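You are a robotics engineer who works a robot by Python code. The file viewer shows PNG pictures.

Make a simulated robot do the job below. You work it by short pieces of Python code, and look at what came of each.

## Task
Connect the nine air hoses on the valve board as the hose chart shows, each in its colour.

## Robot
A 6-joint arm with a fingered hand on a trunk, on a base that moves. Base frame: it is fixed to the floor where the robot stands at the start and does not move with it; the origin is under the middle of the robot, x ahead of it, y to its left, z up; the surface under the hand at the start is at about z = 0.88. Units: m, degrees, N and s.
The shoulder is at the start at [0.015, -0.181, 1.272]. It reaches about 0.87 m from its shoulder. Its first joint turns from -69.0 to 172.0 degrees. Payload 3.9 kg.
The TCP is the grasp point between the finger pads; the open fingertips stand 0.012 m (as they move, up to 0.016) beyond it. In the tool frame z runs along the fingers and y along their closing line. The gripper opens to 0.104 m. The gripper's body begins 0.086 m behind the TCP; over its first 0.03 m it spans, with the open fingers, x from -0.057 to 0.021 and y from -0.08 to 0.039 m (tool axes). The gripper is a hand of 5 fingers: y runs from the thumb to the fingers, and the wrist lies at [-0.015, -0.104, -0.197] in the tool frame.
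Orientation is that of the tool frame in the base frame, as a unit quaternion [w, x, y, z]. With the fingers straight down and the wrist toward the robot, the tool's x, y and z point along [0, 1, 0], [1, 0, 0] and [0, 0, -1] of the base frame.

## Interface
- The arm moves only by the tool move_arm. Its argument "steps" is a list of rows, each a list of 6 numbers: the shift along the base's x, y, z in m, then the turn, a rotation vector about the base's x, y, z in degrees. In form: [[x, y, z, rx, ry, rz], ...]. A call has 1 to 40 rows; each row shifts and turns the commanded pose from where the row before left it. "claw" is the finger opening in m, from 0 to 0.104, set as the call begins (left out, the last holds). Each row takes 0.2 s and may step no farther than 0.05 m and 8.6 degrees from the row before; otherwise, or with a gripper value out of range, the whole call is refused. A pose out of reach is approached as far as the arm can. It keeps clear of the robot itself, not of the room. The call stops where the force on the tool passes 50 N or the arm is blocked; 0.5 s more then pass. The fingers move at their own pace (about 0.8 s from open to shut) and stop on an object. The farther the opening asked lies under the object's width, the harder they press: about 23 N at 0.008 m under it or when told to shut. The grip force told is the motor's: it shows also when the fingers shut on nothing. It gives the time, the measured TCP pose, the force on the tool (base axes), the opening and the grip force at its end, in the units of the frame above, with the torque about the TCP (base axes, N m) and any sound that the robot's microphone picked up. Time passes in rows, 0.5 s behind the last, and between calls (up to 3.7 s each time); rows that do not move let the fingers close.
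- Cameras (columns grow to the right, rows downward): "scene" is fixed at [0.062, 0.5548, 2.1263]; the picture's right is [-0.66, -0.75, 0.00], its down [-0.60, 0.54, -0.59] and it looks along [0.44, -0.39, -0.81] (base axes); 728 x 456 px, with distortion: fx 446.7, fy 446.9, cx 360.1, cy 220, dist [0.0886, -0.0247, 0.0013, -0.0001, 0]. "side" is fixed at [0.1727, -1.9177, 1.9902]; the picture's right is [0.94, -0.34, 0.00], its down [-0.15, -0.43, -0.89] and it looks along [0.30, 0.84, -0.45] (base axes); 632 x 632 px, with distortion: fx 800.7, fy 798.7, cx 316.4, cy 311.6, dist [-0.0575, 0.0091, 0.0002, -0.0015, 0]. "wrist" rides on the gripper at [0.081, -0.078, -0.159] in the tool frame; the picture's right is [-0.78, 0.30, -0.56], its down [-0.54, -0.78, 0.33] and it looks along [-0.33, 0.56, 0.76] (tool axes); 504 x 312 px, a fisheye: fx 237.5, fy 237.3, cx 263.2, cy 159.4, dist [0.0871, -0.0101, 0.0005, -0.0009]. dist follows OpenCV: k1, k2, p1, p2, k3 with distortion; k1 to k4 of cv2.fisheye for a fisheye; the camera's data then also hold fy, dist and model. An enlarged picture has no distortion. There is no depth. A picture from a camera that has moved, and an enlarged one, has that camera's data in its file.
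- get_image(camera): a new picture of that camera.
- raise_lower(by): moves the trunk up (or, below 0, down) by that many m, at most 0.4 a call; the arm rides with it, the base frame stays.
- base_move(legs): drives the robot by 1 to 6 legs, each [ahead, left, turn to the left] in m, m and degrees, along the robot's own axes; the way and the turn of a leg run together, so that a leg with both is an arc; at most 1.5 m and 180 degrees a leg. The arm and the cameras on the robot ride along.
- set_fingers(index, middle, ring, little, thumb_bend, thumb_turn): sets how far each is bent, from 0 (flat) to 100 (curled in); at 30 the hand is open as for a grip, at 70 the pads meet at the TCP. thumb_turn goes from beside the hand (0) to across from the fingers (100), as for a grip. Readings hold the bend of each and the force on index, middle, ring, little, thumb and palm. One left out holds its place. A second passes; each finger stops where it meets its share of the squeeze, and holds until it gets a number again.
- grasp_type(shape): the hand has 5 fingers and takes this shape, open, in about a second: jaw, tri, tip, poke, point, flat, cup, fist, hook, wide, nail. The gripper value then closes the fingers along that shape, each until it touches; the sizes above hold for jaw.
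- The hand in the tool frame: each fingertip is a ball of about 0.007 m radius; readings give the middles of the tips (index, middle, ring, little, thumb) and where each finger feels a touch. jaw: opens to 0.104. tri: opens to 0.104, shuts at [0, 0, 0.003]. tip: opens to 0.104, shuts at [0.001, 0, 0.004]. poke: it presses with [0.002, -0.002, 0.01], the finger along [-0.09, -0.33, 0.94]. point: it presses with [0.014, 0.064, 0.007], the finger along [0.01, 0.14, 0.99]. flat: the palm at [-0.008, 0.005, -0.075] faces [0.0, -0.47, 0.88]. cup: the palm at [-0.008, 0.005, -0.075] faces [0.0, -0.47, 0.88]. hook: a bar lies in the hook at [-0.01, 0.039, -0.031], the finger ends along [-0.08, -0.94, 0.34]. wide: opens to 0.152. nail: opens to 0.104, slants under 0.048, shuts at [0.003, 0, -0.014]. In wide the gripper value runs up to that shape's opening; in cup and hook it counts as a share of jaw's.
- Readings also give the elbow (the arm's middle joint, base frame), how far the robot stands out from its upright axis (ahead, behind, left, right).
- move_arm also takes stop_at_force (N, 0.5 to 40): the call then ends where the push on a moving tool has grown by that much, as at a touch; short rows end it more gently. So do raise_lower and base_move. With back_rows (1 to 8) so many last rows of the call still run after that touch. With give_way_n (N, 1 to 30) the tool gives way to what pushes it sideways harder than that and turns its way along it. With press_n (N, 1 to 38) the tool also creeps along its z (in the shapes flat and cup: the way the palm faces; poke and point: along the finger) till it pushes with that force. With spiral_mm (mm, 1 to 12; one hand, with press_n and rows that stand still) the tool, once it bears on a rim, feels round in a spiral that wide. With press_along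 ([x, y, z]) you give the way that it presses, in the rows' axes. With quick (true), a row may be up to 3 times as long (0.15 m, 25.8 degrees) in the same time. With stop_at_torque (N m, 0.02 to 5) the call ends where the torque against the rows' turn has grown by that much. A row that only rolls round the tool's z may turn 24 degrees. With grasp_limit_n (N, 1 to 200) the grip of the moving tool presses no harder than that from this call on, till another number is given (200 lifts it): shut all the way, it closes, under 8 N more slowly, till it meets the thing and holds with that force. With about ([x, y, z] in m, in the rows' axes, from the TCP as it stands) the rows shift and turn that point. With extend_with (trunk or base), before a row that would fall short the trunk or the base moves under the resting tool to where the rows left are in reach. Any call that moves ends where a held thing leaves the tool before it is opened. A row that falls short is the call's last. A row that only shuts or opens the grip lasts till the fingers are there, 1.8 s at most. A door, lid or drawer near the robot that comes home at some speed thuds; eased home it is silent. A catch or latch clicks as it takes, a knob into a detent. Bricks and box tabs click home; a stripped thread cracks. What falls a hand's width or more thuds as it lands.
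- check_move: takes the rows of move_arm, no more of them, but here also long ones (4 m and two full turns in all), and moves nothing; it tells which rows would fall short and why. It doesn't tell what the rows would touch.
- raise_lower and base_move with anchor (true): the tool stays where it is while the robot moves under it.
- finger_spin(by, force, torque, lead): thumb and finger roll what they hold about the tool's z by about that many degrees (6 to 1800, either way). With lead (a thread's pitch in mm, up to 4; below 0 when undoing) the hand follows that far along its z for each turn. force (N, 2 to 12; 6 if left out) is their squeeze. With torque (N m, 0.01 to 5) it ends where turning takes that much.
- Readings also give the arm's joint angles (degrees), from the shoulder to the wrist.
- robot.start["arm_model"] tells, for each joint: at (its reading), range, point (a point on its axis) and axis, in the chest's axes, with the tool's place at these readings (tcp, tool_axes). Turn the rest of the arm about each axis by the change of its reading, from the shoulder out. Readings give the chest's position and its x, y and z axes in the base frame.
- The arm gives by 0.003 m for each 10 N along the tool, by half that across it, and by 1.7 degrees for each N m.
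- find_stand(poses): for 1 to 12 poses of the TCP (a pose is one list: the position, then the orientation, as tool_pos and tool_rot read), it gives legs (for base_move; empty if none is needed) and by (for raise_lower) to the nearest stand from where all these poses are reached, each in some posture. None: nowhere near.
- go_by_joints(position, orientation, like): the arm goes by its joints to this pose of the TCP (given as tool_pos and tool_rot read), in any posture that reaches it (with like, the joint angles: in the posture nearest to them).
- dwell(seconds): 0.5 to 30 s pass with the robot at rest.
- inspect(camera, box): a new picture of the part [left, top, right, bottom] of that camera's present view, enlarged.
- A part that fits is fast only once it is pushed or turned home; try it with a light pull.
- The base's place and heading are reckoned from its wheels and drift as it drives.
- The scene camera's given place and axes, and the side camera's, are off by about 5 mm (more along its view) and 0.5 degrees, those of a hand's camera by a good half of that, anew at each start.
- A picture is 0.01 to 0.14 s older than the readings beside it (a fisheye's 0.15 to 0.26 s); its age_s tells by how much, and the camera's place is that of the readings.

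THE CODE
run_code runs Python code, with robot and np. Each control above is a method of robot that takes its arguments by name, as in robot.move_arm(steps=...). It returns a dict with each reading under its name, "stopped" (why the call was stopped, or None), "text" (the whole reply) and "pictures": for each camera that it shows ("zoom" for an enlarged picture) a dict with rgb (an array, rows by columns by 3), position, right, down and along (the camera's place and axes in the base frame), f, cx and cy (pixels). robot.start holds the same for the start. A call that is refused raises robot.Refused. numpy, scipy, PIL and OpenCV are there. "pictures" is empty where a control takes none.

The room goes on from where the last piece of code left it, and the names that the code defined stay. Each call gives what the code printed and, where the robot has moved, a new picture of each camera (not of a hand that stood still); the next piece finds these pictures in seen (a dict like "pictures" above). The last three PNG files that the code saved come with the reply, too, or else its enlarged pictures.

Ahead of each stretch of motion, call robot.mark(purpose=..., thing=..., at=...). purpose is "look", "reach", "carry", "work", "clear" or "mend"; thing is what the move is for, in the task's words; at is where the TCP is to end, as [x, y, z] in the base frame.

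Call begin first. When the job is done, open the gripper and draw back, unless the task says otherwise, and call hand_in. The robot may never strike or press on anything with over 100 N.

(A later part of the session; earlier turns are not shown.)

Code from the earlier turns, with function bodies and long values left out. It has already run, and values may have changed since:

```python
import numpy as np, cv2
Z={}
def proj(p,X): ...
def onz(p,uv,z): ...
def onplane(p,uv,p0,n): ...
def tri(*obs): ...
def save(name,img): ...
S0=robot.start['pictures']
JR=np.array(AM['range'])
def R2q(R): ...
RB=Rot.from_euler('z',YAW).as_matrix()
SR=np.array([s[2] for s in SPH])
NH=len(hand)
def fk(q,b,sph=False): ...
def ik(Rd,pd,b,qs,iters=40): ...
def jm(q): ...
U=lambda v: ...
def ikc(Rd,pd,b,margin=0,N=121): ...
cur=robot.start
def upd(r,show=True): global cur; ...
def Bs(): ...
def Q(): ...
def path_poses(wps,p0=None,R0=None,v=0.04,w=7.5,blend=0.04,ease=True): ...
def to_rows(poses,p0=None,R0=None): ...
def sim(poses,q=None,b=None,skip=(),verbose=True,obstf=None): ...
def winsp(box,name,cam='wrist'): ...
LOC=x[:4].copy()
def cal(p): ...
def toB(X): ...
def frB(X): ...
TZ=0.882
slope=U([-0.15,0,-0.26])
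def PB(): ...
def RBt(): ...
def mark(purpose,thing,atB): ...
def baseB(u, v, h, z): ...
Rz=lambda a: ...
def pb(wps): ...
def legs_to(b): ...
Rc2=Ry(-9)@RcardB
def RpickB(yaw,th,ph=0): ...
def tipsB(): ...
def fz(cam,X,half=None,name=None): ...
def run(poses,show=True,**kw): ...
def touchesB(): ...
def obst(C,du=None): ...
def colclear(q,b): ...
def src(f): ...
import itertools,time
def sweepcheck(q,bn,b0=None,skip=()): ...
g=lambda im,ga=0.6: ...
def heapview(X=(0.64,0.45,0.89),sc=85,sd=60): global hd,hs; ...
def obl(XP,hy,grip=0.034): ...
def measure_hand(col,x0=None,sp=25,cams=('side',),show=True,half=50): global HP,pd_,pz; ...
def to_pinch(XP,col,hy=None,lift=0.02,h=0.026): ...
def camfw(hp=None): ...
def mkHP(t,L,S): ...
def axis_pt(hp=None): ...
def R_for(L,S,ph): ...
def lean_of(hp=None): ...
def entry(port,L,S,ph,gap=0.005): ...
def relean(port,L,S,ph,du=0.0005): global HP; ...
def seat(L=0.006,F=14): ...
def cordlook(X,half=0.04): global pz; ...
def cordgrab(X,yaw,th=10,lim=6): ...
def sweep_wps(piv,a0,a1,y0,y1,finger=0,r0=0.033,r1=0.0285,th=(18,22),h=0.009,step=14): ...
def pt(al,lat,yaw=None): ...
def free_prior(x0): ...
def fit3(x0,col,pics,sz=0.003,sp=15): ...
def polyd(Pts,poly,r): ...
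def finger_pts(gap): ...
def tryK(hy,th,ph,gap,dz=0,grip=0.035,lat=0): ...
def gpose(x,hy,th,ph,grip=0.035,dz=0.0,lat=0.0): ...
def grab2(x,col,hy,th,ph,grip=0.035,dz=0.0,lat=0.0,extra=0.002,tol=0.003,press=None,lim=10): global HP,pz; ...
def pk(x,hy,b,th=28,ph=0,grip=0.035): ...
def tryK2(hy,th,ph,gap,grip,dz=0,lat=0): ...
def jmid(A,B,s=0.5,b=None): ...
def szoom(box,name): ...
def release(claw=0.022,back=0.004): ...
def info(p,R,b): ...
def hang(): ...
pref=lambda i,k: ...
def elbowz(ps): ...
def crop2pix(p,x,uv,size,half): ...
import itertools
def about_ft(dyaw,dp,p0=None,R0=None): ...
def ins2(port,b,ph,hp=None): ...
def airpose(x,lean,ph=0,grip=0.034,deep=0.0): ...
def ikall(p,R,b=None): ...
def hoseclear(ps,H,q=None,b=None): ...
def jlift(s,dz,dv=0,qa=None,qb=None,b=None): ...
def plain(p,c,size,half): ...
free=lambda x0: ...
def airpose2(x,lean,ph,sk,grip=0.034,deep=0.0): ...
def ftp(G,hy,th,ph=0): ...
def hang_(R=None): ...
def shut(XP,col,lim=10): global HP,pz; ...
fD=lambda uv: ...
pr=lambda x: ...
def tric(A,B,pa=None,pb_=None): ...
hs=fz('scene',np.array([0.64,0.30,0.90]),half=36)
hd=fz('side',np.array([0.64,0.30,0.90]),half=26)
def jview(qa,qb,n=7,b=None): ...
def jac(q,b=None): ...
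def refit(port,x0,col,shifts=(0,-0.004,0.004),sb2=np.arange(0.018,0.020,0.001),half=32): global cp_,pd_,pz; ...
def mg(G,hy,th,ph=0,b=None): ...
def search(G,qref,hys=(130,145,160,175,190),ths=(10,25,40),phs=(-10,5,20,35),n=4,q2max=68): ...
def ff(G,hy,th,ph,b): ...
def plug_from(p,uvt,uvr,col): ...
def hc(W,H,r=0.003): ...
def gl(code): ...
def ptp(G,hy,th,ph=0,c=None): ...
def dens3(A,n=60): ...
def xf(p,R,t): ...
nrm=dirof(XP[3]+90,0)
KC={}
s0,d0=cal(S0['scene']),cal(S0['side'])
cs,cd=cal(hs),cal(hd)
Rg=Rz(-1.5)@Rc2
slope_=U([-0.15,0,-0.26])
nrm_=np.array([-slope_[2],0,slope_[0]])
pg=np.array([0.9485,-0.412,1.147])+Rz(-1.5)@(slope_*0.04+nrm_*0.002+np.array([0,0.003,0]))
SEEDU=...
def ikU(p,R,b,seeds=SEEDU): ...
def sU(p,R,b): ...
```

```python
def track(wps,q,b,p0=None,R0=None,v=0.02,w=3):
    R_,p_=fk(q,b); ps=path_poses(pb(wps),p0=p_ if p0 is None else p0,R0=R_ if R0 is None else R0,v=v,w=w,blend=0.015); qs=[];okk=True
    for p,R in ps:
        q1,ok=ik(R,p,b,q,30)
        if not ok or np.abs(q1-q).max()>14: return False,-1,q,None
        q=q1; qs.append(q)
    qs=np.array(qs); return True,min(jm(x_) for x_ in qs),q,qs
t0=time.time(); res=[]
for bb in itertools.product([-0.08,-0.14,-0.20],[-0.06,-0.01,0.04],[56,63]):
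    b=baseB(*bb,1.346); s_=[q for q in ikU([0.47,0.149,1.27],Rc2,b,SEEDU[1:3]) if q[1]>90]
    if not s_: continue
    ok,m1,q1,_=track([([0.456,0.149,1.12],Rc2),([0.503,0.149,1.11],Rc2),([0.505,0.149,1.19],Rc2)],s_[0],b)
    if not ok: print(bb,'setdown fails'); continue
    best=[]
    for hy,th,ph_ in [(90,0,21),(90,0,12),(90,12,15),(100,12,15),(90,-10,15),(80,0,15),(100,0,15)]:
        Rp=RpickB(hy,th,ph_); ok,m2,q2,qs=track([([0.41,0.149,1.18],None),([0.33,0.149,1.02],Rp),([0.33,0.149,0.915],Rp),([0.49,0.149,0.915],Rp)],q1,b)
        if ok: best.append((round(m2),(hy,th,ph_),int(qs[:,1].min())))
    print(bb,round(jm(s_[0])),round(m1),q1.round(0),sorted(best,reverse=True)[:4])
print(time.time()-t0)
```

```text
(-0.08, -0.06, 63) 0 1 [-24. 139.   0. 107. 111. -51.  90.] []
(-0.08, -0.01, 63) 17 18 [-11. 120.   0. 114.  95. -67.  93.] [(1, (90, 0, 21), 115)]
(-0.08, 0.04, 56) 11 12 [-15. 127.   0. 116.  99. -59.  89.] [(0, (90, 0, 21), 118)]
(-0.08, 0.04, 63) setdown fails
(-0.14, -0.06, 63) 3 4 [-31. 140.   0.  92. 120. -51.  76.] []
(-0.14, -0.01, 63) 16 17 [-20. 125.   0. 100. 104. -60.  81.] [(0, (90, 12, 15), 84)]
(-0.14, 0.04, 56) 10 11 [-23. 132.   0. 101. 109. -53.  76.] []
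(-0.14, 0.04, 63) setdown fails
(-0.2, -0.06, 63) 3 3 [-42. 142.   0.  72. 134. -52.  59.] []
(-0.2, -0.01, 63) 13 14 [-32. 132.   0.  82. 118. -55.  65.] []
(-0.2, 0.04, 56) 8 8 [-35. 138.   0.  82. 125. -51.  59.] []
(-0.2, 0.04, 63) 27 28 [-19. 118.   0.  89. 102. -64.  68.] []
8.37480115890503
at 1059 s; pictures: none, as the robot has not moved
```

```python
for bb in [(-0.14,0.0,63),(-0.17,0.01,63),(-0.17,0.02,63),(-0.20,0.02,63),(-0.20,0.03,63),(-0.20,0.04,63)]:
    b=baseB(*bb,1.346); s_=[q for q in ikU([0.47,0.149,1.27],Rc2,b,SEEDU[1:3]) if q[1]>90]
    if not s_: print(bb,'none'); continue
    ok,m1,q1,qs1=track([([0.456,0.149,1.12],Rc2),([0.503,0.149,1.11],Rc2),([0.505,0.149,1.19],Rc2)],s_[0],b)
    if not ok: print(bb,'setdown fails'); continue
    o_=[]
    for ph_ in (21,15):
        Rp=RpickB(90,0,ph_); ok,m2,q2,qs=track([([0.33,0.149,1.185],Rp),([0.50,0.149,1.185],Rp)],q1,b)
        o_.append(None if not ok else (round(m2),int(qs[:,1].min()),int(qs[:,3].max())))
    print(bb,round(m1),int(qs1[:,1].min()),int(qs1[:,1].max()),o_)
# posture change, here or after the drive
bP=baseB(0.175,-0.518,63,1.346); qU=ikU([0.85,-0.40,1.27],Rg,bP)[0]; print(qU.round(0))
for nm,b in [('here',Bs()),('right',baseB(0.03,-0.30,63,1.346))]:
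    print(nm)
    for t_ in np.linspace(0,1,9):
        q=Q()*(1-t_)+qU*t_; R_,p_,C_=fk(q,b,True); o_={k:(v-SR).min() for k,v in obst(C_).items()}; k=min(o_,key=o_.get)
        print('  ',round(t_,2),toB(p_).round(3),k,round(o_[k],3),round(colclear(q,b)*1000))
```

```text
(-0.14, 0.0, 63) 21 111 126 [(8, 109, 135), (4, 106, 139)]
(-0.17, 0.01, 63) 22 111 124 [(12, 97, 131), (8, 94, 135)]
(-0.17, 0.02, 63) 26 105 121 [None, None]
(-0.2, 0.02, 63) 22 112 124 [None, None]
(-0.2, 0.03, 63) 25 107 121 [None, None]
(-0.2, 0.04, 63) 28 101 118 [None, None]
[-10. 124.   0.  92. 108. -72.  70.]
here
   0.0 [0.671 0.225 1.136] table 0.108 43
   0.12 [0.701 0.203 1.11 ] plugs 0.093 100
   0.25 [0.719 0.169 1.09 ] plugs 0.081 154
   0.38 [0.728 0.129 1.081] reg 0.076 206
   0.5 [0.731 0.088 1.09 ] plugs 0.077 254
   0.62 [0.73  0.055 1.116] plugs 0.085 296
   0.75 [0.728 0.038 1.158] chart 0.096 334
   0.88 [0.727 0.043 1.211] chart 0.094 364
   1.0 [0.729 0.073 1.269] chart 0.093 388
right
   0.0 [ 0.579 -0.08   1.137] cups 0.109 43
   0.12 [ 0.615 -0.084  1.111] cups 0.074 100
   0.25 [ 0.648 -0.103  1.091] cups 0.104 154
   0.38 [ 0.677 -0.134  1.082] plugs 0.119 206
   0.5 [ 0.699 -0.168  1.091] plugs 0.12 254
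   0.62 [ 0.715 -0.197  1.117] board 0.116 296
   0.75 [ 0.722 -0.212  1.159] board 0.114 334
   0.88 [ 0.719 -0.208  1.212] board 0.137 364
   1.0 [ 0.705 -0.182  1.27 ] board 0.184 388
at 1059 s; pictures: none, as the robot has not moved
```

```python
bP=baseB(0.175,-0.518,63,1.346)
print(sweepcheck(Q(),bP),legs_to(bP))
qU=ikU([0.74,-0.40,1.27],Rg,bP); print([q.round(0) for q in qU]); qU=qU[0]
for t_ in np.linspace(0,1,9):
    q=Q()*(1-t_)+qU*t_; R_,p_,C_=fk(q,bP,True); o_={k:(v-SR).min() for k,v in obst(C_).items()}; ks=sorted(o_,key=o_.get)[:3]
    print('  ',round(t_,2),toB(p_).round(3),[(k,round(o_[k],3)) for k in ks],round(colclear(q,bP)*1000))
ok,m,q1,qs=track([([0.85,-0.405,1.27],Rg),(pg+[0.0,0,0.10],Rg),(pg+[0.012,0,0.06],Rg),(pg+[0.008,0,0.03],Rg),(pg,Rg)],qU,bP); print(ok,m,q1.round(0))
R_,p_,C_=fk(Q(),bP,True); print(toB(C_[NH:]).round(2),SR[NH:])
```

```text
{'cups': 0.035, 'fixture': 0.025} [[-0.5619547249025756, -0.6297223194317073, 30.30780093197885]]
[array([ 11., 110.,   0., 118.,  96., -90.,  91.])]
   0.0 [ 0.724 -0.298  1.137] [('fixture', np.float64(0.025)), ('cups', np.float64(0.037)), ('table', np.float64(0.1))] 43
   0.12 [ 0.75  -0.293  1.143] [('fixture', np.float64(0.008)), ('cups', np.float64(0.066)), ('table', np.float64(0.125))] 93
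   0.25 [ 0.77  -0.294  1.15 ] [('fixture', np.float64(0.028)), ('cups', np.float64(0.114)), ('board', np.float64(0.14))] 142
   0.38 [ 0.782 -0.303  1.16 ] [('fixture', np.float64(0.074)), ('card', np.float64(0.132)), ('board', np.float64(0.137))] 189
   0.5 [ 0.789 -0.318  1.173] [('card', np.float64(0.129)), ('fixture', np.float64(0.129)), ('board', np.float64(0.145))] 233
   0.62 [ 0.788 -0.338  1.19 ] [('card', np.float64(0.134)), ('board', np.float64(0.164)), ('wall', np.float64(0.184))] 273
   0.75 [ 0.78  -0.361  1.212] [('card', np.float64(0.148)), ('wall', np.float64(0.186)), ('board', np.float64(0.19))] 309
   0.88 [ 0.764 -0.382  1.239] [('card', np.float64(0.172)), ('wall', np.float64(0.197)), ('ebox', np.float64(0.21))] 342
   1.0 [ 0.74 -0.4   1.27] [('card', np.float64(0.205)), ('wall', np.float64(0.217)), ('ebox', np.float64(0.229))] 369
True 18.504614103918016 [-44. 126.   0.  71. 122. -47.  56.]
[[ 0.57 -0.37  1.28]
 [ 0.59 -0.36  1.26]
 [ 0.55 -0.35  1.27]
 [ 0.54 -0.32  1.25]
 [ 0.53 -0.31  1.24]
 [ 0.53 -0.34  1.22]
 [ 0.52 -0.37  1.2 ]
 [ 0.52 -0.39  1.18]
 [ 0.51 -0.41  1.15]
 [ 0.51 -0.43  1.13]
 [ 0.5  -0.45  1.11]
 [ 0.5  -0.47  1.09]
 [ 0.49 -0.49  1.06]
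 [ 0.49 -0.52  1.03]
 [ 0.47 -0.54  1.05]
 [ 0.44 -0.55  1.12]
 [ 0.41 -0.56  1.2 ]
 [ 0.37 -0.57  1.27]] [0.047 0.042 0.046 0.045 0.042 0.044 0.035 0.035 0.035 0.035 0.035 0.048 0.048 0.048 0.06  0.05  0.05  0.05 ]
at 1059 s; pictures: none, as the robot has not moved
```

```python
b=Bs()
red=np.array([[0.793,0.221,1.10],[0.76,0.215,1.07],[0.73,0.20,1.02],[0.72,0.16,0.99]])
for t_ in np.linspace(0,1,9):
    q=Q()*(1-t_)+qU*t_; R_,p_,C_=fk(q,b,True); o_={k:(v-SR).min() for k,v in obst(C_).items()}; ks=sorted(o_,key=o_.get)[:2]
    dr=(np.linalg.norm(toB(C_)[:,None]-dens3(red)[None],axis=2).min(1)-SR).min()
    print('  ',round(t_,2),toB(p_).round(3),[(k,round(float(o_[k]),3)) for k in ks],'red',round(dr,3),round(colclear(q,b)*1000))
print(sweepcheck(qU,bP)); R_,p_=fk(qU,b); print(R2q(R_),p_)
```

```text
0.0 [0.671 0.225 1.136] [('table', 0.108), ('plugs', 0.131)] red 0.114 43
   0.12 [0.697 0.216 1.142] [('plugs', 0.111), ('table', 0.126)] red 0.1 93
   0.25 [0.713 0.205 1.149] [('plugs', 0.102), ('reg', 0.115)] red 0.096 142
   0.38 [0.719 0.19  1.159] [('plugs', 0.105), ('reg', 0.109)] red 0.101 189
   0.5 [0.717 0.174 1.172] [('reg', 0.114), ('plugs', 0.118)] red 0.116 233
   0.62 [0.707 0.157 1.189] [('reg', 0.129), ('chart', 0.132)] red 0.138 273
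   0.75 [0.688 0.142 1.211] [('chart', 0.144), ('reg', 0.153)] red 0.167 309
   0.88 [0.664 0.131 1.238] [('chart', 0.164), ('reg', 0.186)] red 0.201 342
   1.0 [0.634 0.128 1.269] [('chart', 0.188), ('reg', 0.225)] red 0.239 369
{}
[-0.1626510721231024, 0.8784437614002093, 0.4418050143462186, -0.08178946199110969] [0.636 0.07  1.267]
at 1059 s; pictures: none, as the robot has not moved
```

```python
pa=winsp([120,80,290,230],'v1'); pb2=winsp([0,120,150,260],'v2'); pc=winsp([250,75,370,170],'v3')
save('a.png',g(pa['rgb'],0.75)); save('b.png',g(pb2['rgb'],0.75)); save('c.png',g(pc['rgb'],0.75))
```

```text
at 1059 s; pictures: a.png, b.png, c.png
```

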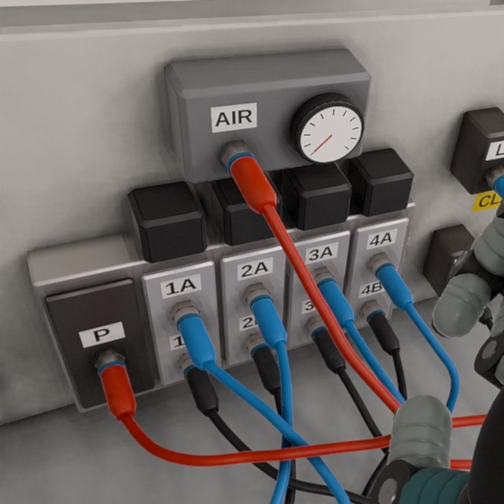

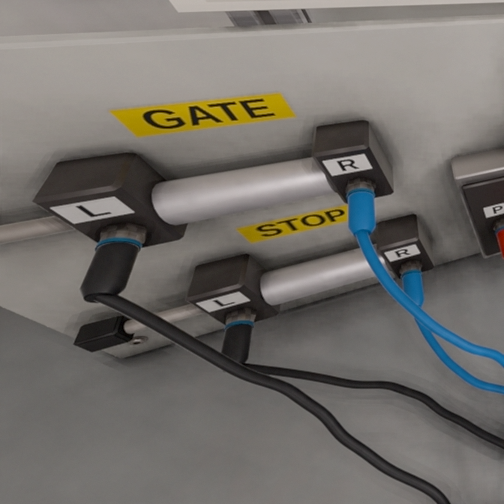

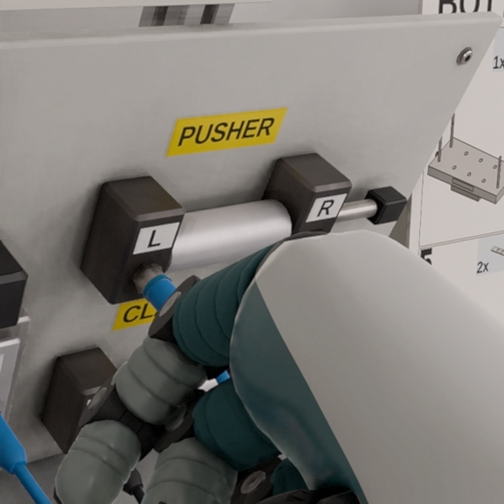

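```python
mark('reach','tent card, to put it back where it stood',pg)
r=upd(robot.go_by_joints(position=[float(x_) for x_ in p_],orientation=R2q(R_),like=[float(x_) for x_ in qU]))
print(PB(),Q(),Bs())
if r['stopped'] is None and Q()[1]>95:
    print(sweepcheck(Q(),bP))
    r=upd(robot.base_move(legs=legs_to(bP))); print(PB(),hang_(),Bs())
    r=upd(robot.grasp_type(shape='jaw'))
heapview((0.74,0.2,0.97),sc=110,sd=75)
```

```text
t 1064.4 p [0.6351, 0.0705, 1.2669] F [-0.3, -0.1, 0.7] T [-0.02, 0.01, 0.04] gap 0.0211 grip 0.0 q [6.8, 115.9, 0.0, 118.7, 99.6, -84.3, 91.8] | stop: None []
[0.633 0.129 1.269] [  6.8 115.9   0.  118.7  99.6 -84.3  91.8] [0.1058, 0.2984, 27.9, 1.3433]
{}
t 1071.6 p [0.7012, -0.4742, 1.2666] F [-0.3, -0.4, 0.2] T [0.02, 0.03, 0.05] gap 0.0211 grip 0.1 q [6.7, 116.0, 0.0, 118.7, 99.6, -84.1, 91.9] | stop: None []
[ 0.744 -0.409  1.269] [87.4  0.  20.8] [0.1289, -0.5309, 57.0, 1.3434]
t 1072.5 p [0.7019, -0.4739, 1.2659] F [-0.2, 0.4, 0.1] T [-0.01, 0.01, 0.04] gap 0.0952 grip 0.1 q [6.7, 115.9, 0.0, 118.7, 99.5, -84.2, 91.8] | stop: None []
at 1073 s; pictures: scene, wrist, side, a.png, b.png
```

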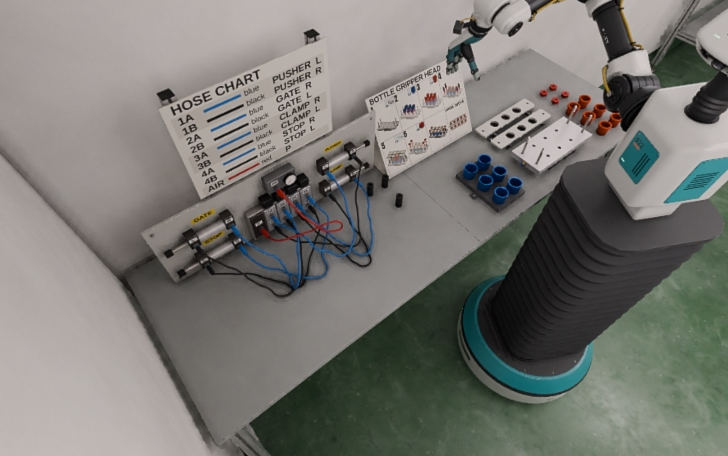

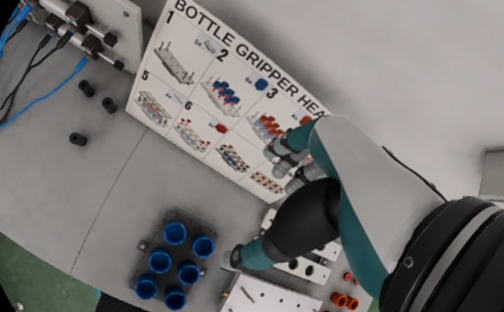

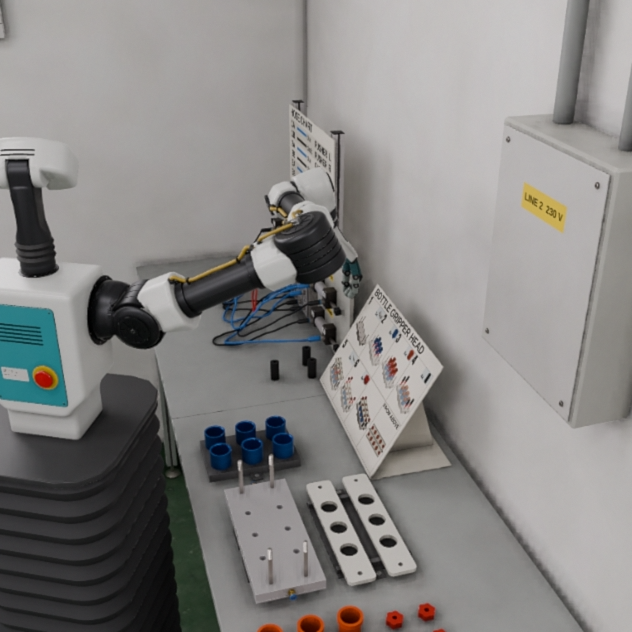

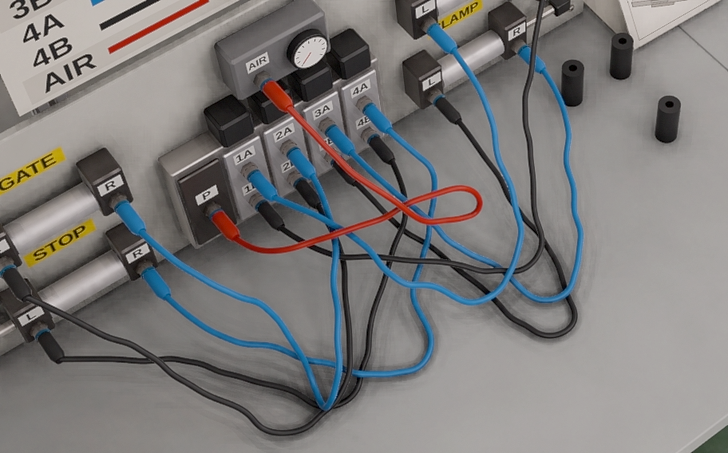

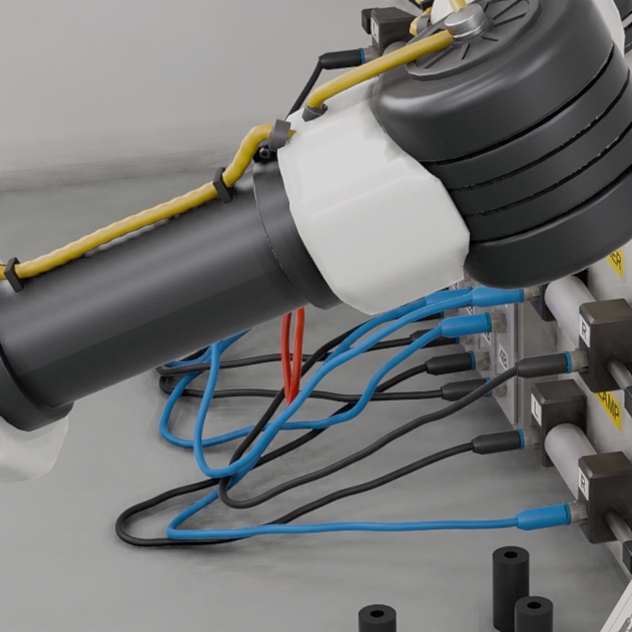

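```python
p1=fz('scene',np.array([0.69,0.33,0.90]),half=55); save('a.png',g(p1['rgb'],0.7))
p2=fz('scene',np.array([0.72,0.10,0.94]),half=60); save('b.png',g(p2['rgb'],0.7))
p3=robot.inspect(camera='scene',box=[150,30,345,205])['pictures']['zoom']; save('c.png',p3['rgb'])
```

```text
at 1073 s; pictures: a.png, b.png, c.png
```

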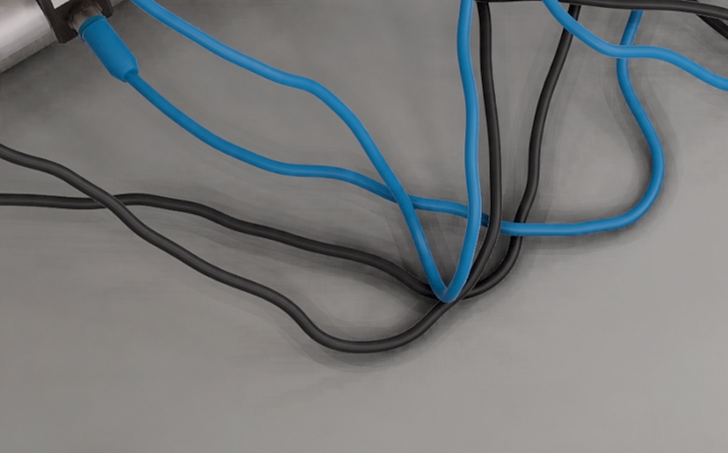

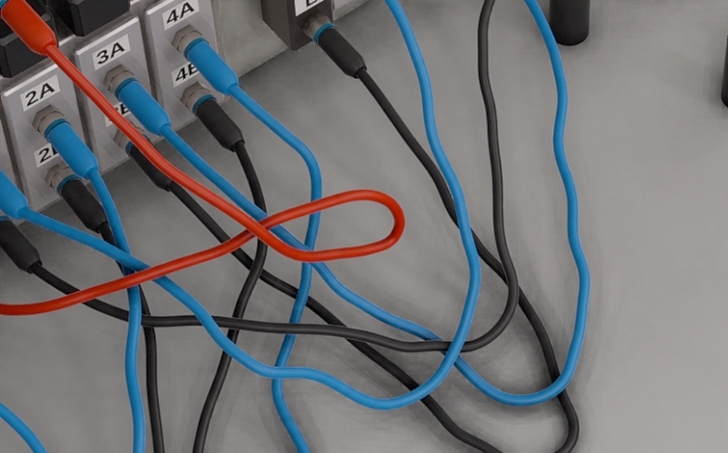

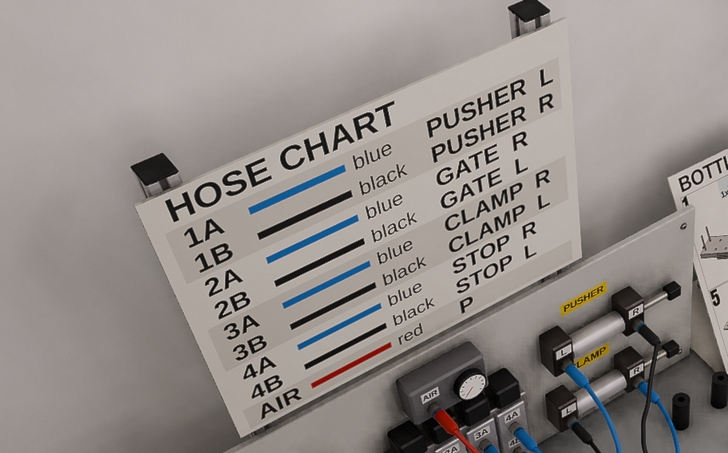

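```python
pw=winsp([60,0,260,200],'k1'); pw['loc']=LOC.copy(); cw=cal(pw)
pts={'BL':np.array([0.805,-0.194,0.884]),'TL':KC['TL'],'sp1':np.array([0.695,-0.1455,0.934]),'sp2':np.array([0.7925,-0.1624,0.934]),'sp3':np.array([0.7952,-0.096,0.934])}
for k,X_ in pts.items(): print(k,np.round(proj(cw,X_),1))
save('a.png',g(pw['rgb'],0.8))
p2=fz('scene',PB(),half=40); save('b.png',g(p2['rgb'],0.8)); print([np.round(proj(cal(p2),t_),1) for t_ in tipsB()])
```

```text
BL [248.4 314.9]
TL [323.9  53.1]
sp1 [122.3 365.6]
sp2 [202.6 295.4]
sp3 [133.2 253.3]
[array([239.1, 220.4]), array([283.9, 205. ]), array([318.2, 183.5]), array([355.5, 117.4]), array([490.5, 274.3])]
at 1073 s; pictures: a.png, b.png
```

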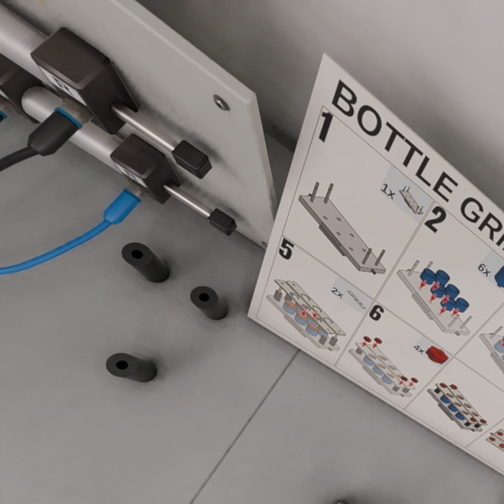

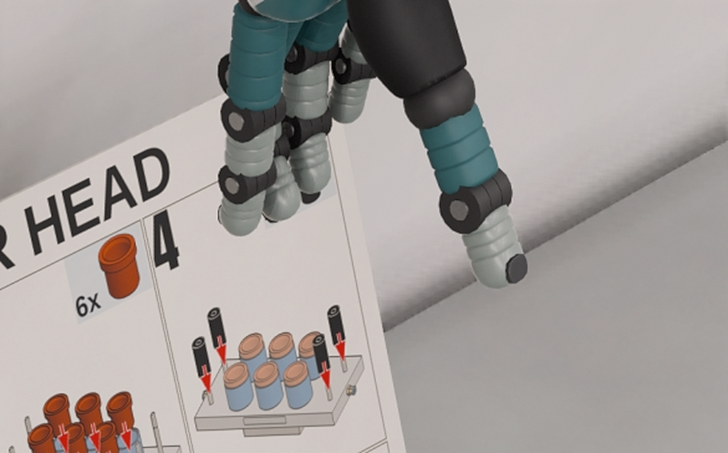

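```python
w=[([0.85,-0.407,1.255],Rg),(pg+[0.003,0,0.10],Rg),(pg+[0.012,0,0.06],Rg),(pg+[0.008,0,0.03],Rg),(pg,Rg)]
a=path_poses(pb(w[:3]),v=0.035,w=4,blend=0.02); b=path_poses(pb(w[3:]),p0=a[-1][0],R0=a[-1][1],v=0.015,blend=0.008,ease=False)
ps=a+b; ok,mj,wo,qe,dm=sim(ps,skip=('card',)); print(robot.check_move(steps=to_rows(ps))['text'][:200])
if ok and min(v_[0] for v_ in wo.values())>-0.01:
    r=run(ps+ps[-1:],claw=0.04,grasp_limit_n=200); print(PB(),pg,touchesB())
    pw=winsp([180,80,380,280],'k2'); save('a.png',g(pw['rgb'],0.8))
    p2=fz('side',PB()); save('b.png',g(p2['rgb'],0.8))
```

```text
sim 13 rows ok True margin 17 maxstep 10 q [-44. 128.   0.  72. 122. -47.  57.] {'wall': (0.015, 7, 5)}
every row is in reach
fingertips at the last pose, as now bent (base frame): [[0.937, -0.489, 1.086], [0.934, -0.506, 1.086], [0.935, -0.523, 1.088], [0.939, -0.54, 1.107], [0.831, -0.484, 1.129]]
t 1076.3 p [0.8872, -0.4887, 1.1085] F [0.7, 0.4, -0.5] T [-0.01, -0.01, -0.04] gap 0.0397 grip 0.1 q [-45.6, 129.0, 0.0, 73.0, 122.8, -46.6, 58.0] | stop: None ["joints allow a turn about the tool's z of: [40.0, -40.0]"]
[ 0.931 -0.408  1.111] [ 0.93  -0.409  1.111] []
at 1076 s; pictures: scene, wrist, side, a.png, b.png
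```

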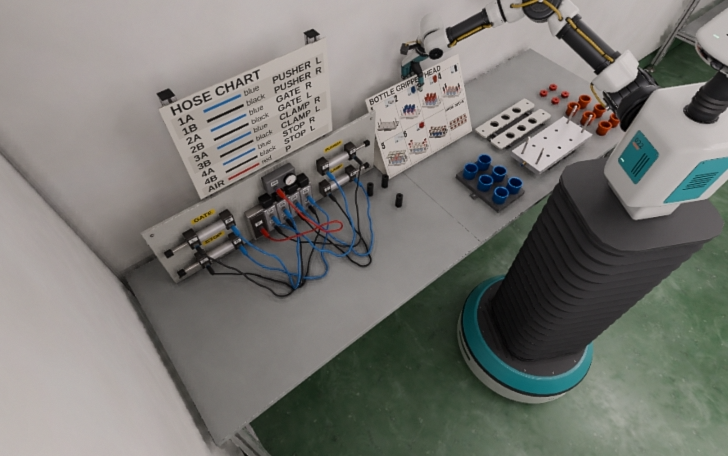

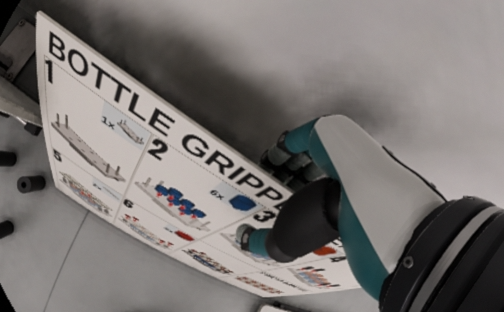

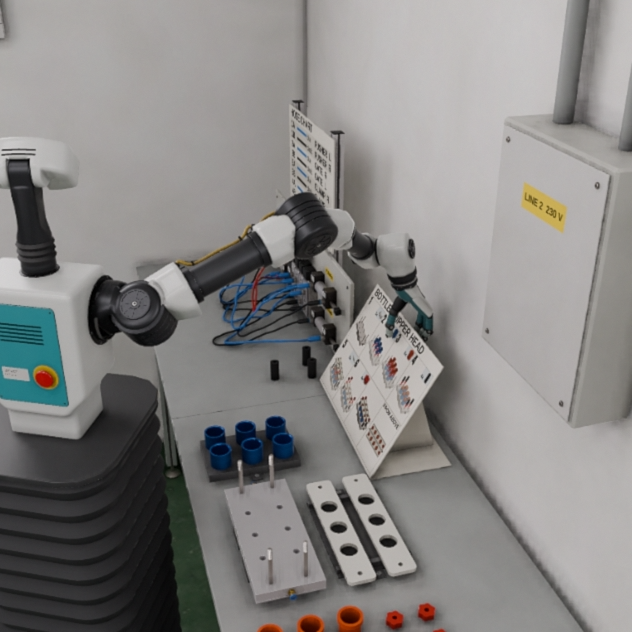

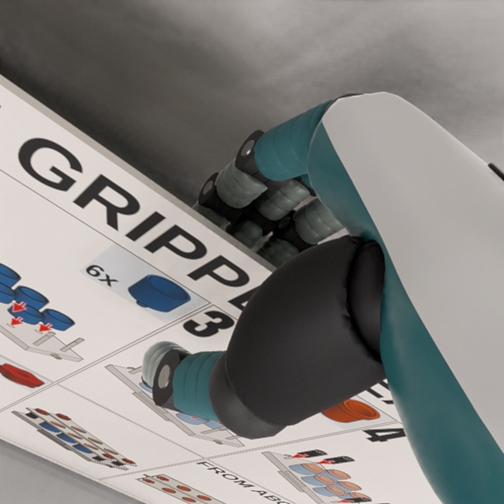

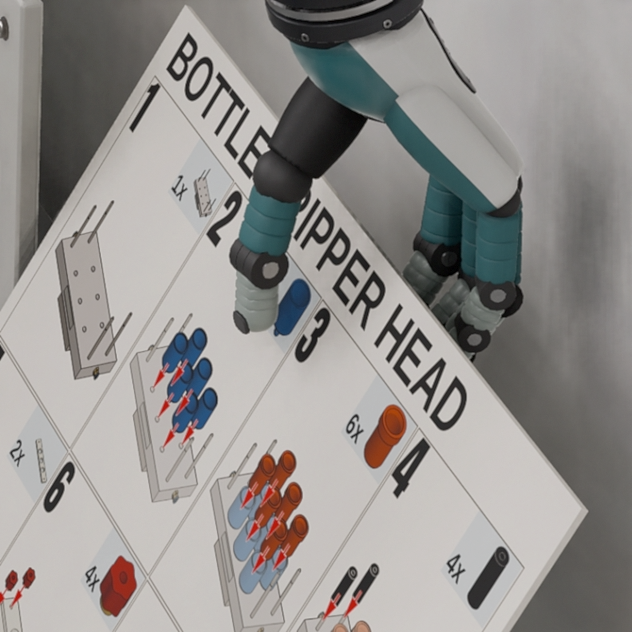

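```python
r=upd(robot.move_arm(steps=[[0]*6],claw=0.0,grasp_limit_n=200)); print(cur['finger forces'],touchesB())
mark('carry','tent card, back to its place before the valve board',np.array([0.503,0.149,1.11]))
p=PB(); Rg2=RBt(); u0=p[0]-0.2635*np.cos(np.radians(60))
arc=[([u0+0.2635*np.cos(np.radians(a_)),p[1]-0.001*(a_-60)/3.5,TZ+0.2635*np.sin(np.radians(a_))+0.001],Rg2) for a_ in (63.5,67,70.6)]+[([u0+0.087,p[1]-0.009,1.16],Rg2)]
ps=path_poses(pb(arc),v=0.008,w=2,blend=0.004); ok,mj,wo,qe,dm=sim(ps,skip=('card',))
if ok and sum(cur['finger forces'])>10:
    r=run(ps+ps[-1:]*2,stop_at_force=9); print(PB(),cur['finger forces'])
heapview((0.86,-0.41,1.03),sc=100,sd=115)
```

```text
t 1078.2 p [0.8859, -0.4877, 1.109] F [0.8, 0.1, -0.2] T [0.03, 0.03, 0.15] gap 0.0012 grip 23.7 q [-45.5, 129.0, 0.0, 73.1, 122.7, -46.6, 57.9] | stop: None ['mean force: [-0.37, -0.11, 0.13]', 'touch: [[0.0066, -0.0019, 0.0027], [-0.0097, -0.002, 0.0009], [-0.0281, -0.0016, 0.0003], [-0.0429, -0.0018, -0.0124], [-0.0003, -0.0047, 0.0027]]', "joints allow a turn about the tool's z of: [40.0, -40.0]"]
[11.7, 2.1, 2.7, 2.7, 18.9, 0.1] [array([ 0.927, -0.4  ,  1.109]), array([ 0.927, -0.416,  1.111]), array([ 0.927, -0.435,  1.112]), array([ 0.931, -0.45 ,  1.124]), array([ 0.924, -0.407,  1.111])]
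  sim 11 rows ok True margin 20 maxstep 4 q [-22. 117.   0.  90. 101. -60.  71.] {'wall': (0.031, 0, 5)}
t 1081.8 p [0.8409, -0.4952, 1.1583] F [0.0, 0.2, -3.5] T [0.01, -0.04, 0.01] gap 0.0001 grip 23.0 q [-23.6, 118.6, 0.0, 91.0, 101.2, -59.9, 71.9] | stop: None ['mean force: [-0.1, -0.14, -2.85]', 'touch: [[0.0056, -0.0007, 0.0042], [-0.0098, -0.0027, 0.0025], [-0.0261, -0.0035, -0.0004], -, [0.001, -0.0047, 0.0016]]', "joints allow a turn about the tool's z of: [70.0, -60.0]"]
[ 0.885 -0.418  1.161] [15.4, 2.2, 2.6, 0.0, 19.3, 0.0]
at 1082 s; pictures: scene, wrist, side, a.png, b.png
```

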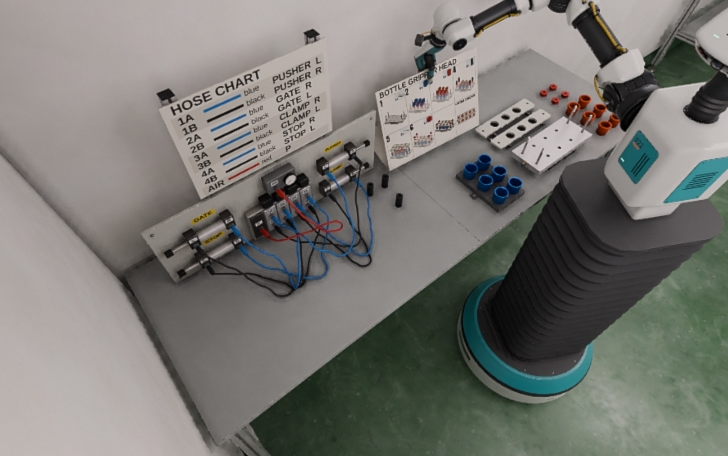

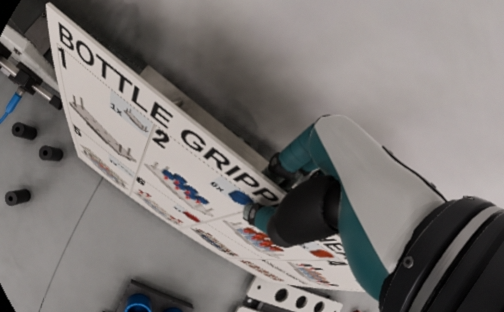

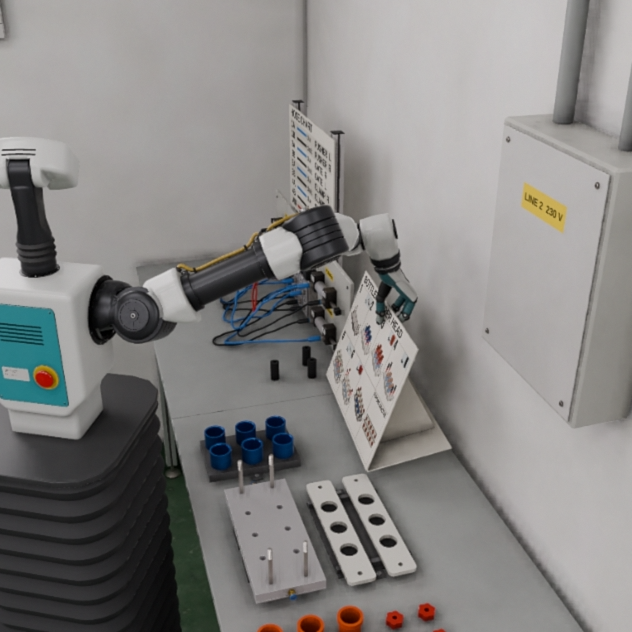

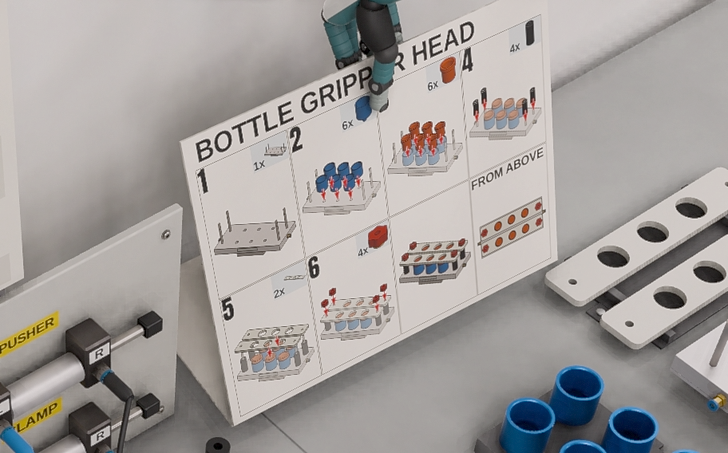

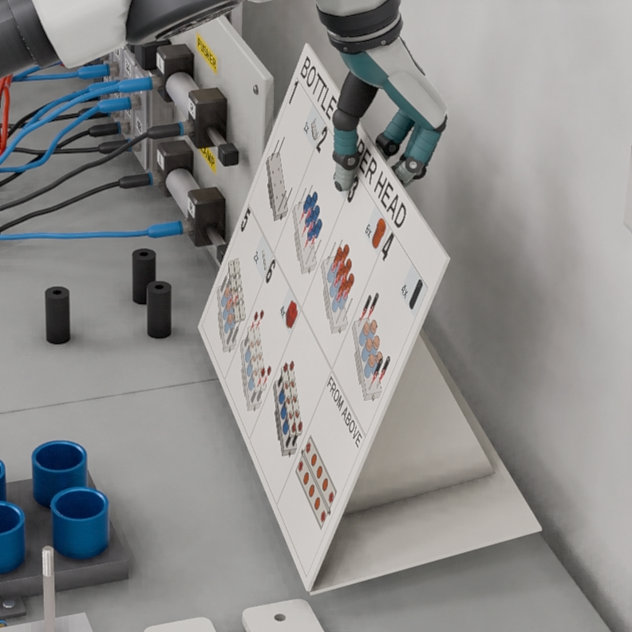

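```python
cs,cd=cal(hs),cal(hd); KH={}
for n_,u1,u2 in [('TL',(181,142),(305,43)),('BL',(233,427),(198,327)),('BR',(558,261),(310,594))]:
    KH[n_],e=tri((cs,u1),(cd,u2)); print(n_,KH[n_].round(4),round(e,4))
ev=U(KH['BL']-KH['BR']); print('yaw',np.degrees(np.arctan2(-ev[0],ev[1])),'roll',np.degrees(np.arcsin(ev[2])),'slope',np.degrees(np.arcsin(U(KH['TL']-KH['BL'])[2])))
print('rear R',onplane(cd,(542,530),KH['BR'],ev).round(4),'front mid - grip',((KH['BL']+KH['BR'])/2-PB()).round(4),hang_())
bB=toB([Bs()[0],Bs()[1],0]); hB=Bs()[2]+LOC[2]; print(bB,hB)
ok,m,q1,qs=track([([0.87,-0.42,1.235],RBt()),([0.80,-0.418,1.27],RBt())],Q(),Bs()); print(ok,m,q1.round(0))
for bb in [(-0.17,0.0,63),(-0.17,0.01,63),(-0.16,0.01,62)]:
    bF=baseB(*bb,Bs()[3]); R_,p_=fk(q1,bF); print(bb,toB(p_).round(3),hang_(RB.T@R_))
    ok,m1,q2,qs=track([([0.456,0.149,1.15],Rc2),([0.456,0.149,1.12],Rc2),([0.503,0.149,1.11],Rc2),([0.505,0.149,1.19],Rc2),([0.335,0.149,1.185],Rc2),([0.50,0.149,1.185],Rc2)],q1,bF); print('   ',ok,m1,None if qs is None else (qs[:,1].min(),qs[:,1].max(),qs[:,3].max()))
```

```text
TL [ 0.916 -0.211  1.193] 0.0001
BL [ 0.818 -0.209  0.909] 0.0005
BR [ 0.779 -0.63   0.919] 0.0015
yaw -5.281811932512673 roll -1.3777137281819845 slope 70.865430364764
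rear R [ 0.966 -0.646  0.954] front mid - grip [-0.087 -0.001 -0.247] [88.6 -0.2 21. ]
[ 0.179 -0.513  0.002] 61.79219906802115
True 28.694558301802957 [  6. 112.   0. 107.  97. -85.  80.]
(-0.17, 0.0, 63) [0.449 0.108 1.27 ] [89.8 -0.2 21. ]
    True 14.185086966334751 (np.float64(110.03327795857618), np.float64(124.86307807907825), np.float64(129.81491303366525))
(-0.17, 0.01, 63) [0.449 0.118 1.27 ] [89.8 -0.2 21. ]
    True 13.23332866280964 (np.float64(98.25652732144744), np.float64(121.50781649007561), np.float64(130.76667133719036))
(-0.16, 0.01, 62) [0.461 0.107 1.27 ] [88.8 -0.2 21. ]
    True 11.778566277186712 (np.float64(108.62379446676992), np.float64(123.68553973743148), np.float64(132.2214337228133))
at 1082 s; pictures: none, as the robot has not moved
```

```python
Rcar=Rz(2.0)@RBt()
ps=path_poses(pb([([0.872,-0.421,1.235],Rcar),([0.80,-0.42,1.27],Rcar)]),v=0.018,w=2,blend=0.03); ok,mj,wo,qe,dm=sim(ps,skip=('card',))
if ok:
    r=run(ps); print(PB(),cur['finger forces'],cur['wrist_force'])
    bB=toB([Bs()[0],Bs()[1],0]); hB=Bs()[2]+LOC[2]
    W1=np.array([-0.17,-0.365,0]); W2=np.array([-0.17,0.012,0])
    legs=[[float(x_) for x_ in np.r_[(Rz(-hB)@(b_-a_))[:2],0]] for a_,b_ in ((bB*[1,1,0],W1),(W1,W2))]; print(legs)
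    if r['stopped'] is None and sum(cur['finger forces'])>15:
        r=upd(robot.base_move(legs=legs)); print(PB(),cur['finger forces'],toB([Bs()[0],Bs()[1],0]),Bs()[2]+LOC[2])
heapview((0.50,0.12,1.08),sc=130,sd=110)
```

```text
sim 10 rows ok True margin 29 maxstep 4 q [  7. 111.   0. 107.  96. -86.  78.] {}
t 1084.9 p [0.7558, -0.4898, 1.2681] F [0.1, -0.6, -3.5] T [0.02, -0.02, 0.0] gap 0.0001 grip 23.0 q [2.2, 116.1, 0.0, 107.4, 99.6, -81.4, 78.9] | stop: None ['touch: [[0.0059, -0.0012, 0.0047], [-0.0098, -0.003, 0.0015], [-0.0269, -0.0032, 0.0001], -, [0.0013, -0.005, 0.0024]]', "joints allow a turn about the tool's z of: [70.0, -20.0]"]
[ 0.8  -0.42  1.27] [15.4, 2.4, 2.3, 0.1, 19.3, 0.0] [0.1, -0.6, -3.5]
[[-0.03431805931156758, 0.37710789459862054, 0.0], [0.3322271426564884, 0.17819687337971254, 0.0]]
t 1089.6 p [0.4603, 0.0459, 1.2685] F [0.8, 1.1, -2.9] T [0.02, -0.05, 0.01] gap 0.0001 grip 22.8 q [2.8, 115.4, 0.0, 107.4, 99.0, -82.1, 78.8] | stop: None ['touch: [[0.0058, -0.0013, 0.0043], [-0.0102, -0.0027, 0.0022], [-0.0271, -0.0052, -0.0005], -, [-0.0005, -0.0047, 0.0018]]']
[0.461 0.089 1.271] [15.6, 2.1, 2.9, 0.0, 19.6, 0.0] [-0.162 -0.005  0.002] 61.29219906802115
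at 1090 s; pictures: scene, wrist, side, a.png, b.png
```

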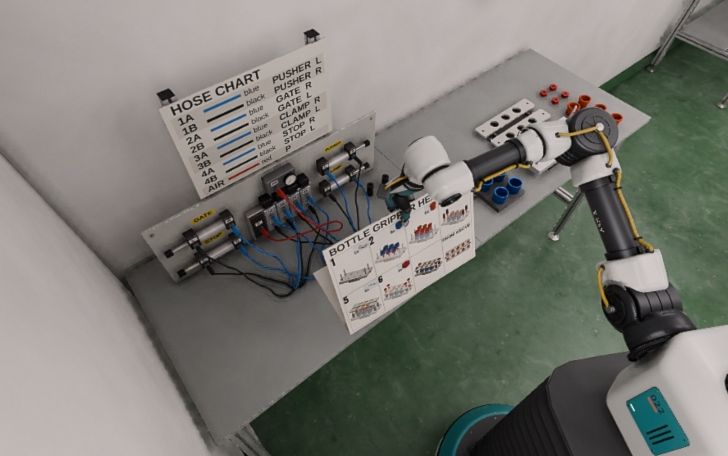

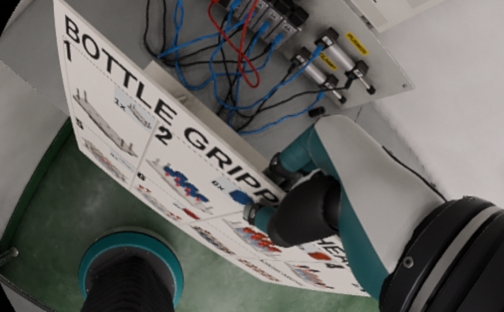

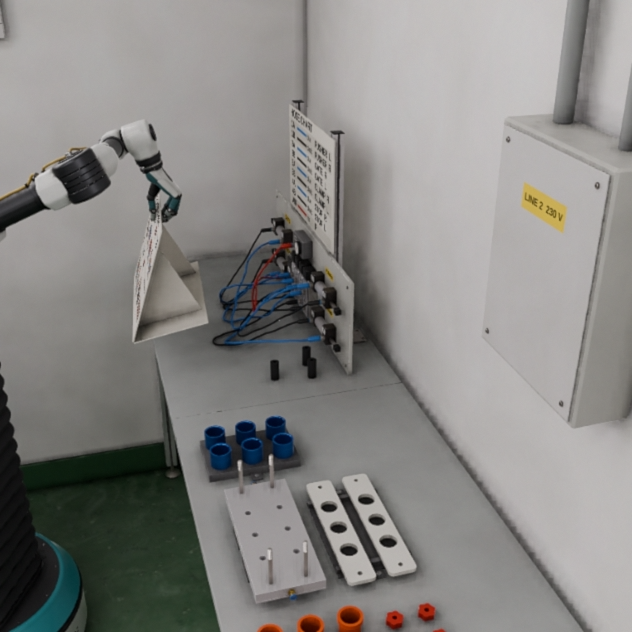

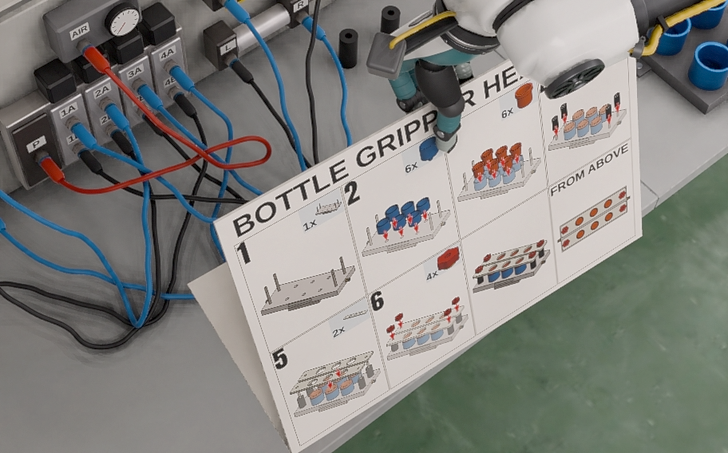

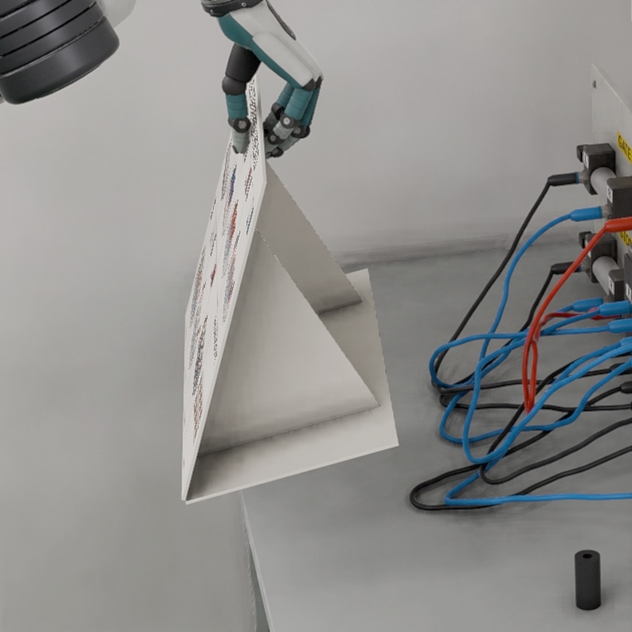

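```python
cs,cd=cal(hs),cal(hd); KH={}
for n_,u1,u2 in [('BR',(641,237),(185,501)),('RL',(188,284),(368,270))]:
    KH[n_],e=tri((cs,u1),(cd,u2)); print(n_,KH[n_].round(4),round(e,4))
print('RR',onz(cd,(398,445),KH['BR'][2]+0.036).round(4),'TL',onz(cs,(213,222),PB()[2]+0.033).round(4),'grip',PB().round(4),hang_())
print('thumb',tri((cs,(446,145)),(cd,(241,146))),tipsB()[4].round(4))
print('table edge',onz(cd,(243,497),TZ).round(4),onz(cd,(268,630),TZ).round(4),onz(cs,(660,197),TZ).round(4))
Rs=Rz(3.0)@RBt()
ok,m1,q2,qs=track([([0.46,0.146,1.16],Rs),([0.46,0.146,1.12],Rs),([0.507,0.146,1.11],Rs),([0.51,0.146,1.19],Rs),([0.335,0.146,1.185],Rs),([0.50,0.146,1.185],Rs)],Q(),Bs()); print(ok,m1,None if qs is None else (qs[:,1].min(),qs[:,1].max(),qs[:,3].max()))
```

```text
BR [ 0.345 -0.116  1.027] 0.0016
RL [0.57  0.284 1.053] 0.0001
RR [ 0.532 -0.132  1.063] TL [0.477 0.301 1.304] grip [0.461 0.089 1.271] [89.7 -0.4 21. ]
thumb (array([0.438, 0.094, 1.27 ]), np.float64(0.0010660748509809803)) [0.451 0.091 1.272]
table edge [0.412 0.146 0.882] [ 0.406 -0.111  0.882] [ 0.409 -0.262  0.882]
True 14.128525341153534 (np.float64(115.61236217459795), np.float64(130.57790843976045), np.float64(129.87147465884647))
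at 1090 s; pictures: none, as the robot has not moved
```

```python
Rs=Rz(5.0)@RBt()
ps=path_poses(pb([([0.468,0.142,1.19],Rs),([0.468,0.142,1.145],Rs)]),v=0.018,w=2,blend=0.02); ok,mj,wo,qe,dm=sim(ps,skip=('card',))
if ok: r=run(ps+ps[-1:]*2); print(PB(),cur['finger forces'],cur['wrist_force'])
heapview((0.47,0.14,0.98),sc=130,sd=90)
```

```text
sim 9 rows ok True margin 22 maxstep 4 q [-23. 123.   0. 105.  97. -55.  82.] {}
t 1092.1 p [0.4707, 0.0929, 1.1423] F [-0.1, -0.4, -2.5] T [0.03, -0.04, 0.02] gap 0.0001 grip 23.4 q [-24.0, 123.7, 0.0, 106.2, 97.1, -54.6, 83.0] | stop: None ['mean force: [-0.24, -0.06, -2.93]', 'touch: [[0.0062, -0.0011, 0.0041], [-0.0079, -0.0036, 0.0022], [-0.0273, -0.0047, -0.0003], -, [-0.0005, -0.0051, 0.0015]]', "joints allow a turn about the tool's z of: [40.0, -50.0]"]
[0.467 0.137 1.145] [15.2, 2.0, 3.0, 0.0, 19.4, 0.0] [-0.1, -0.4, -2.5]
at 1092 s; pictures: scene, wrist, side, a.png, b.png
```

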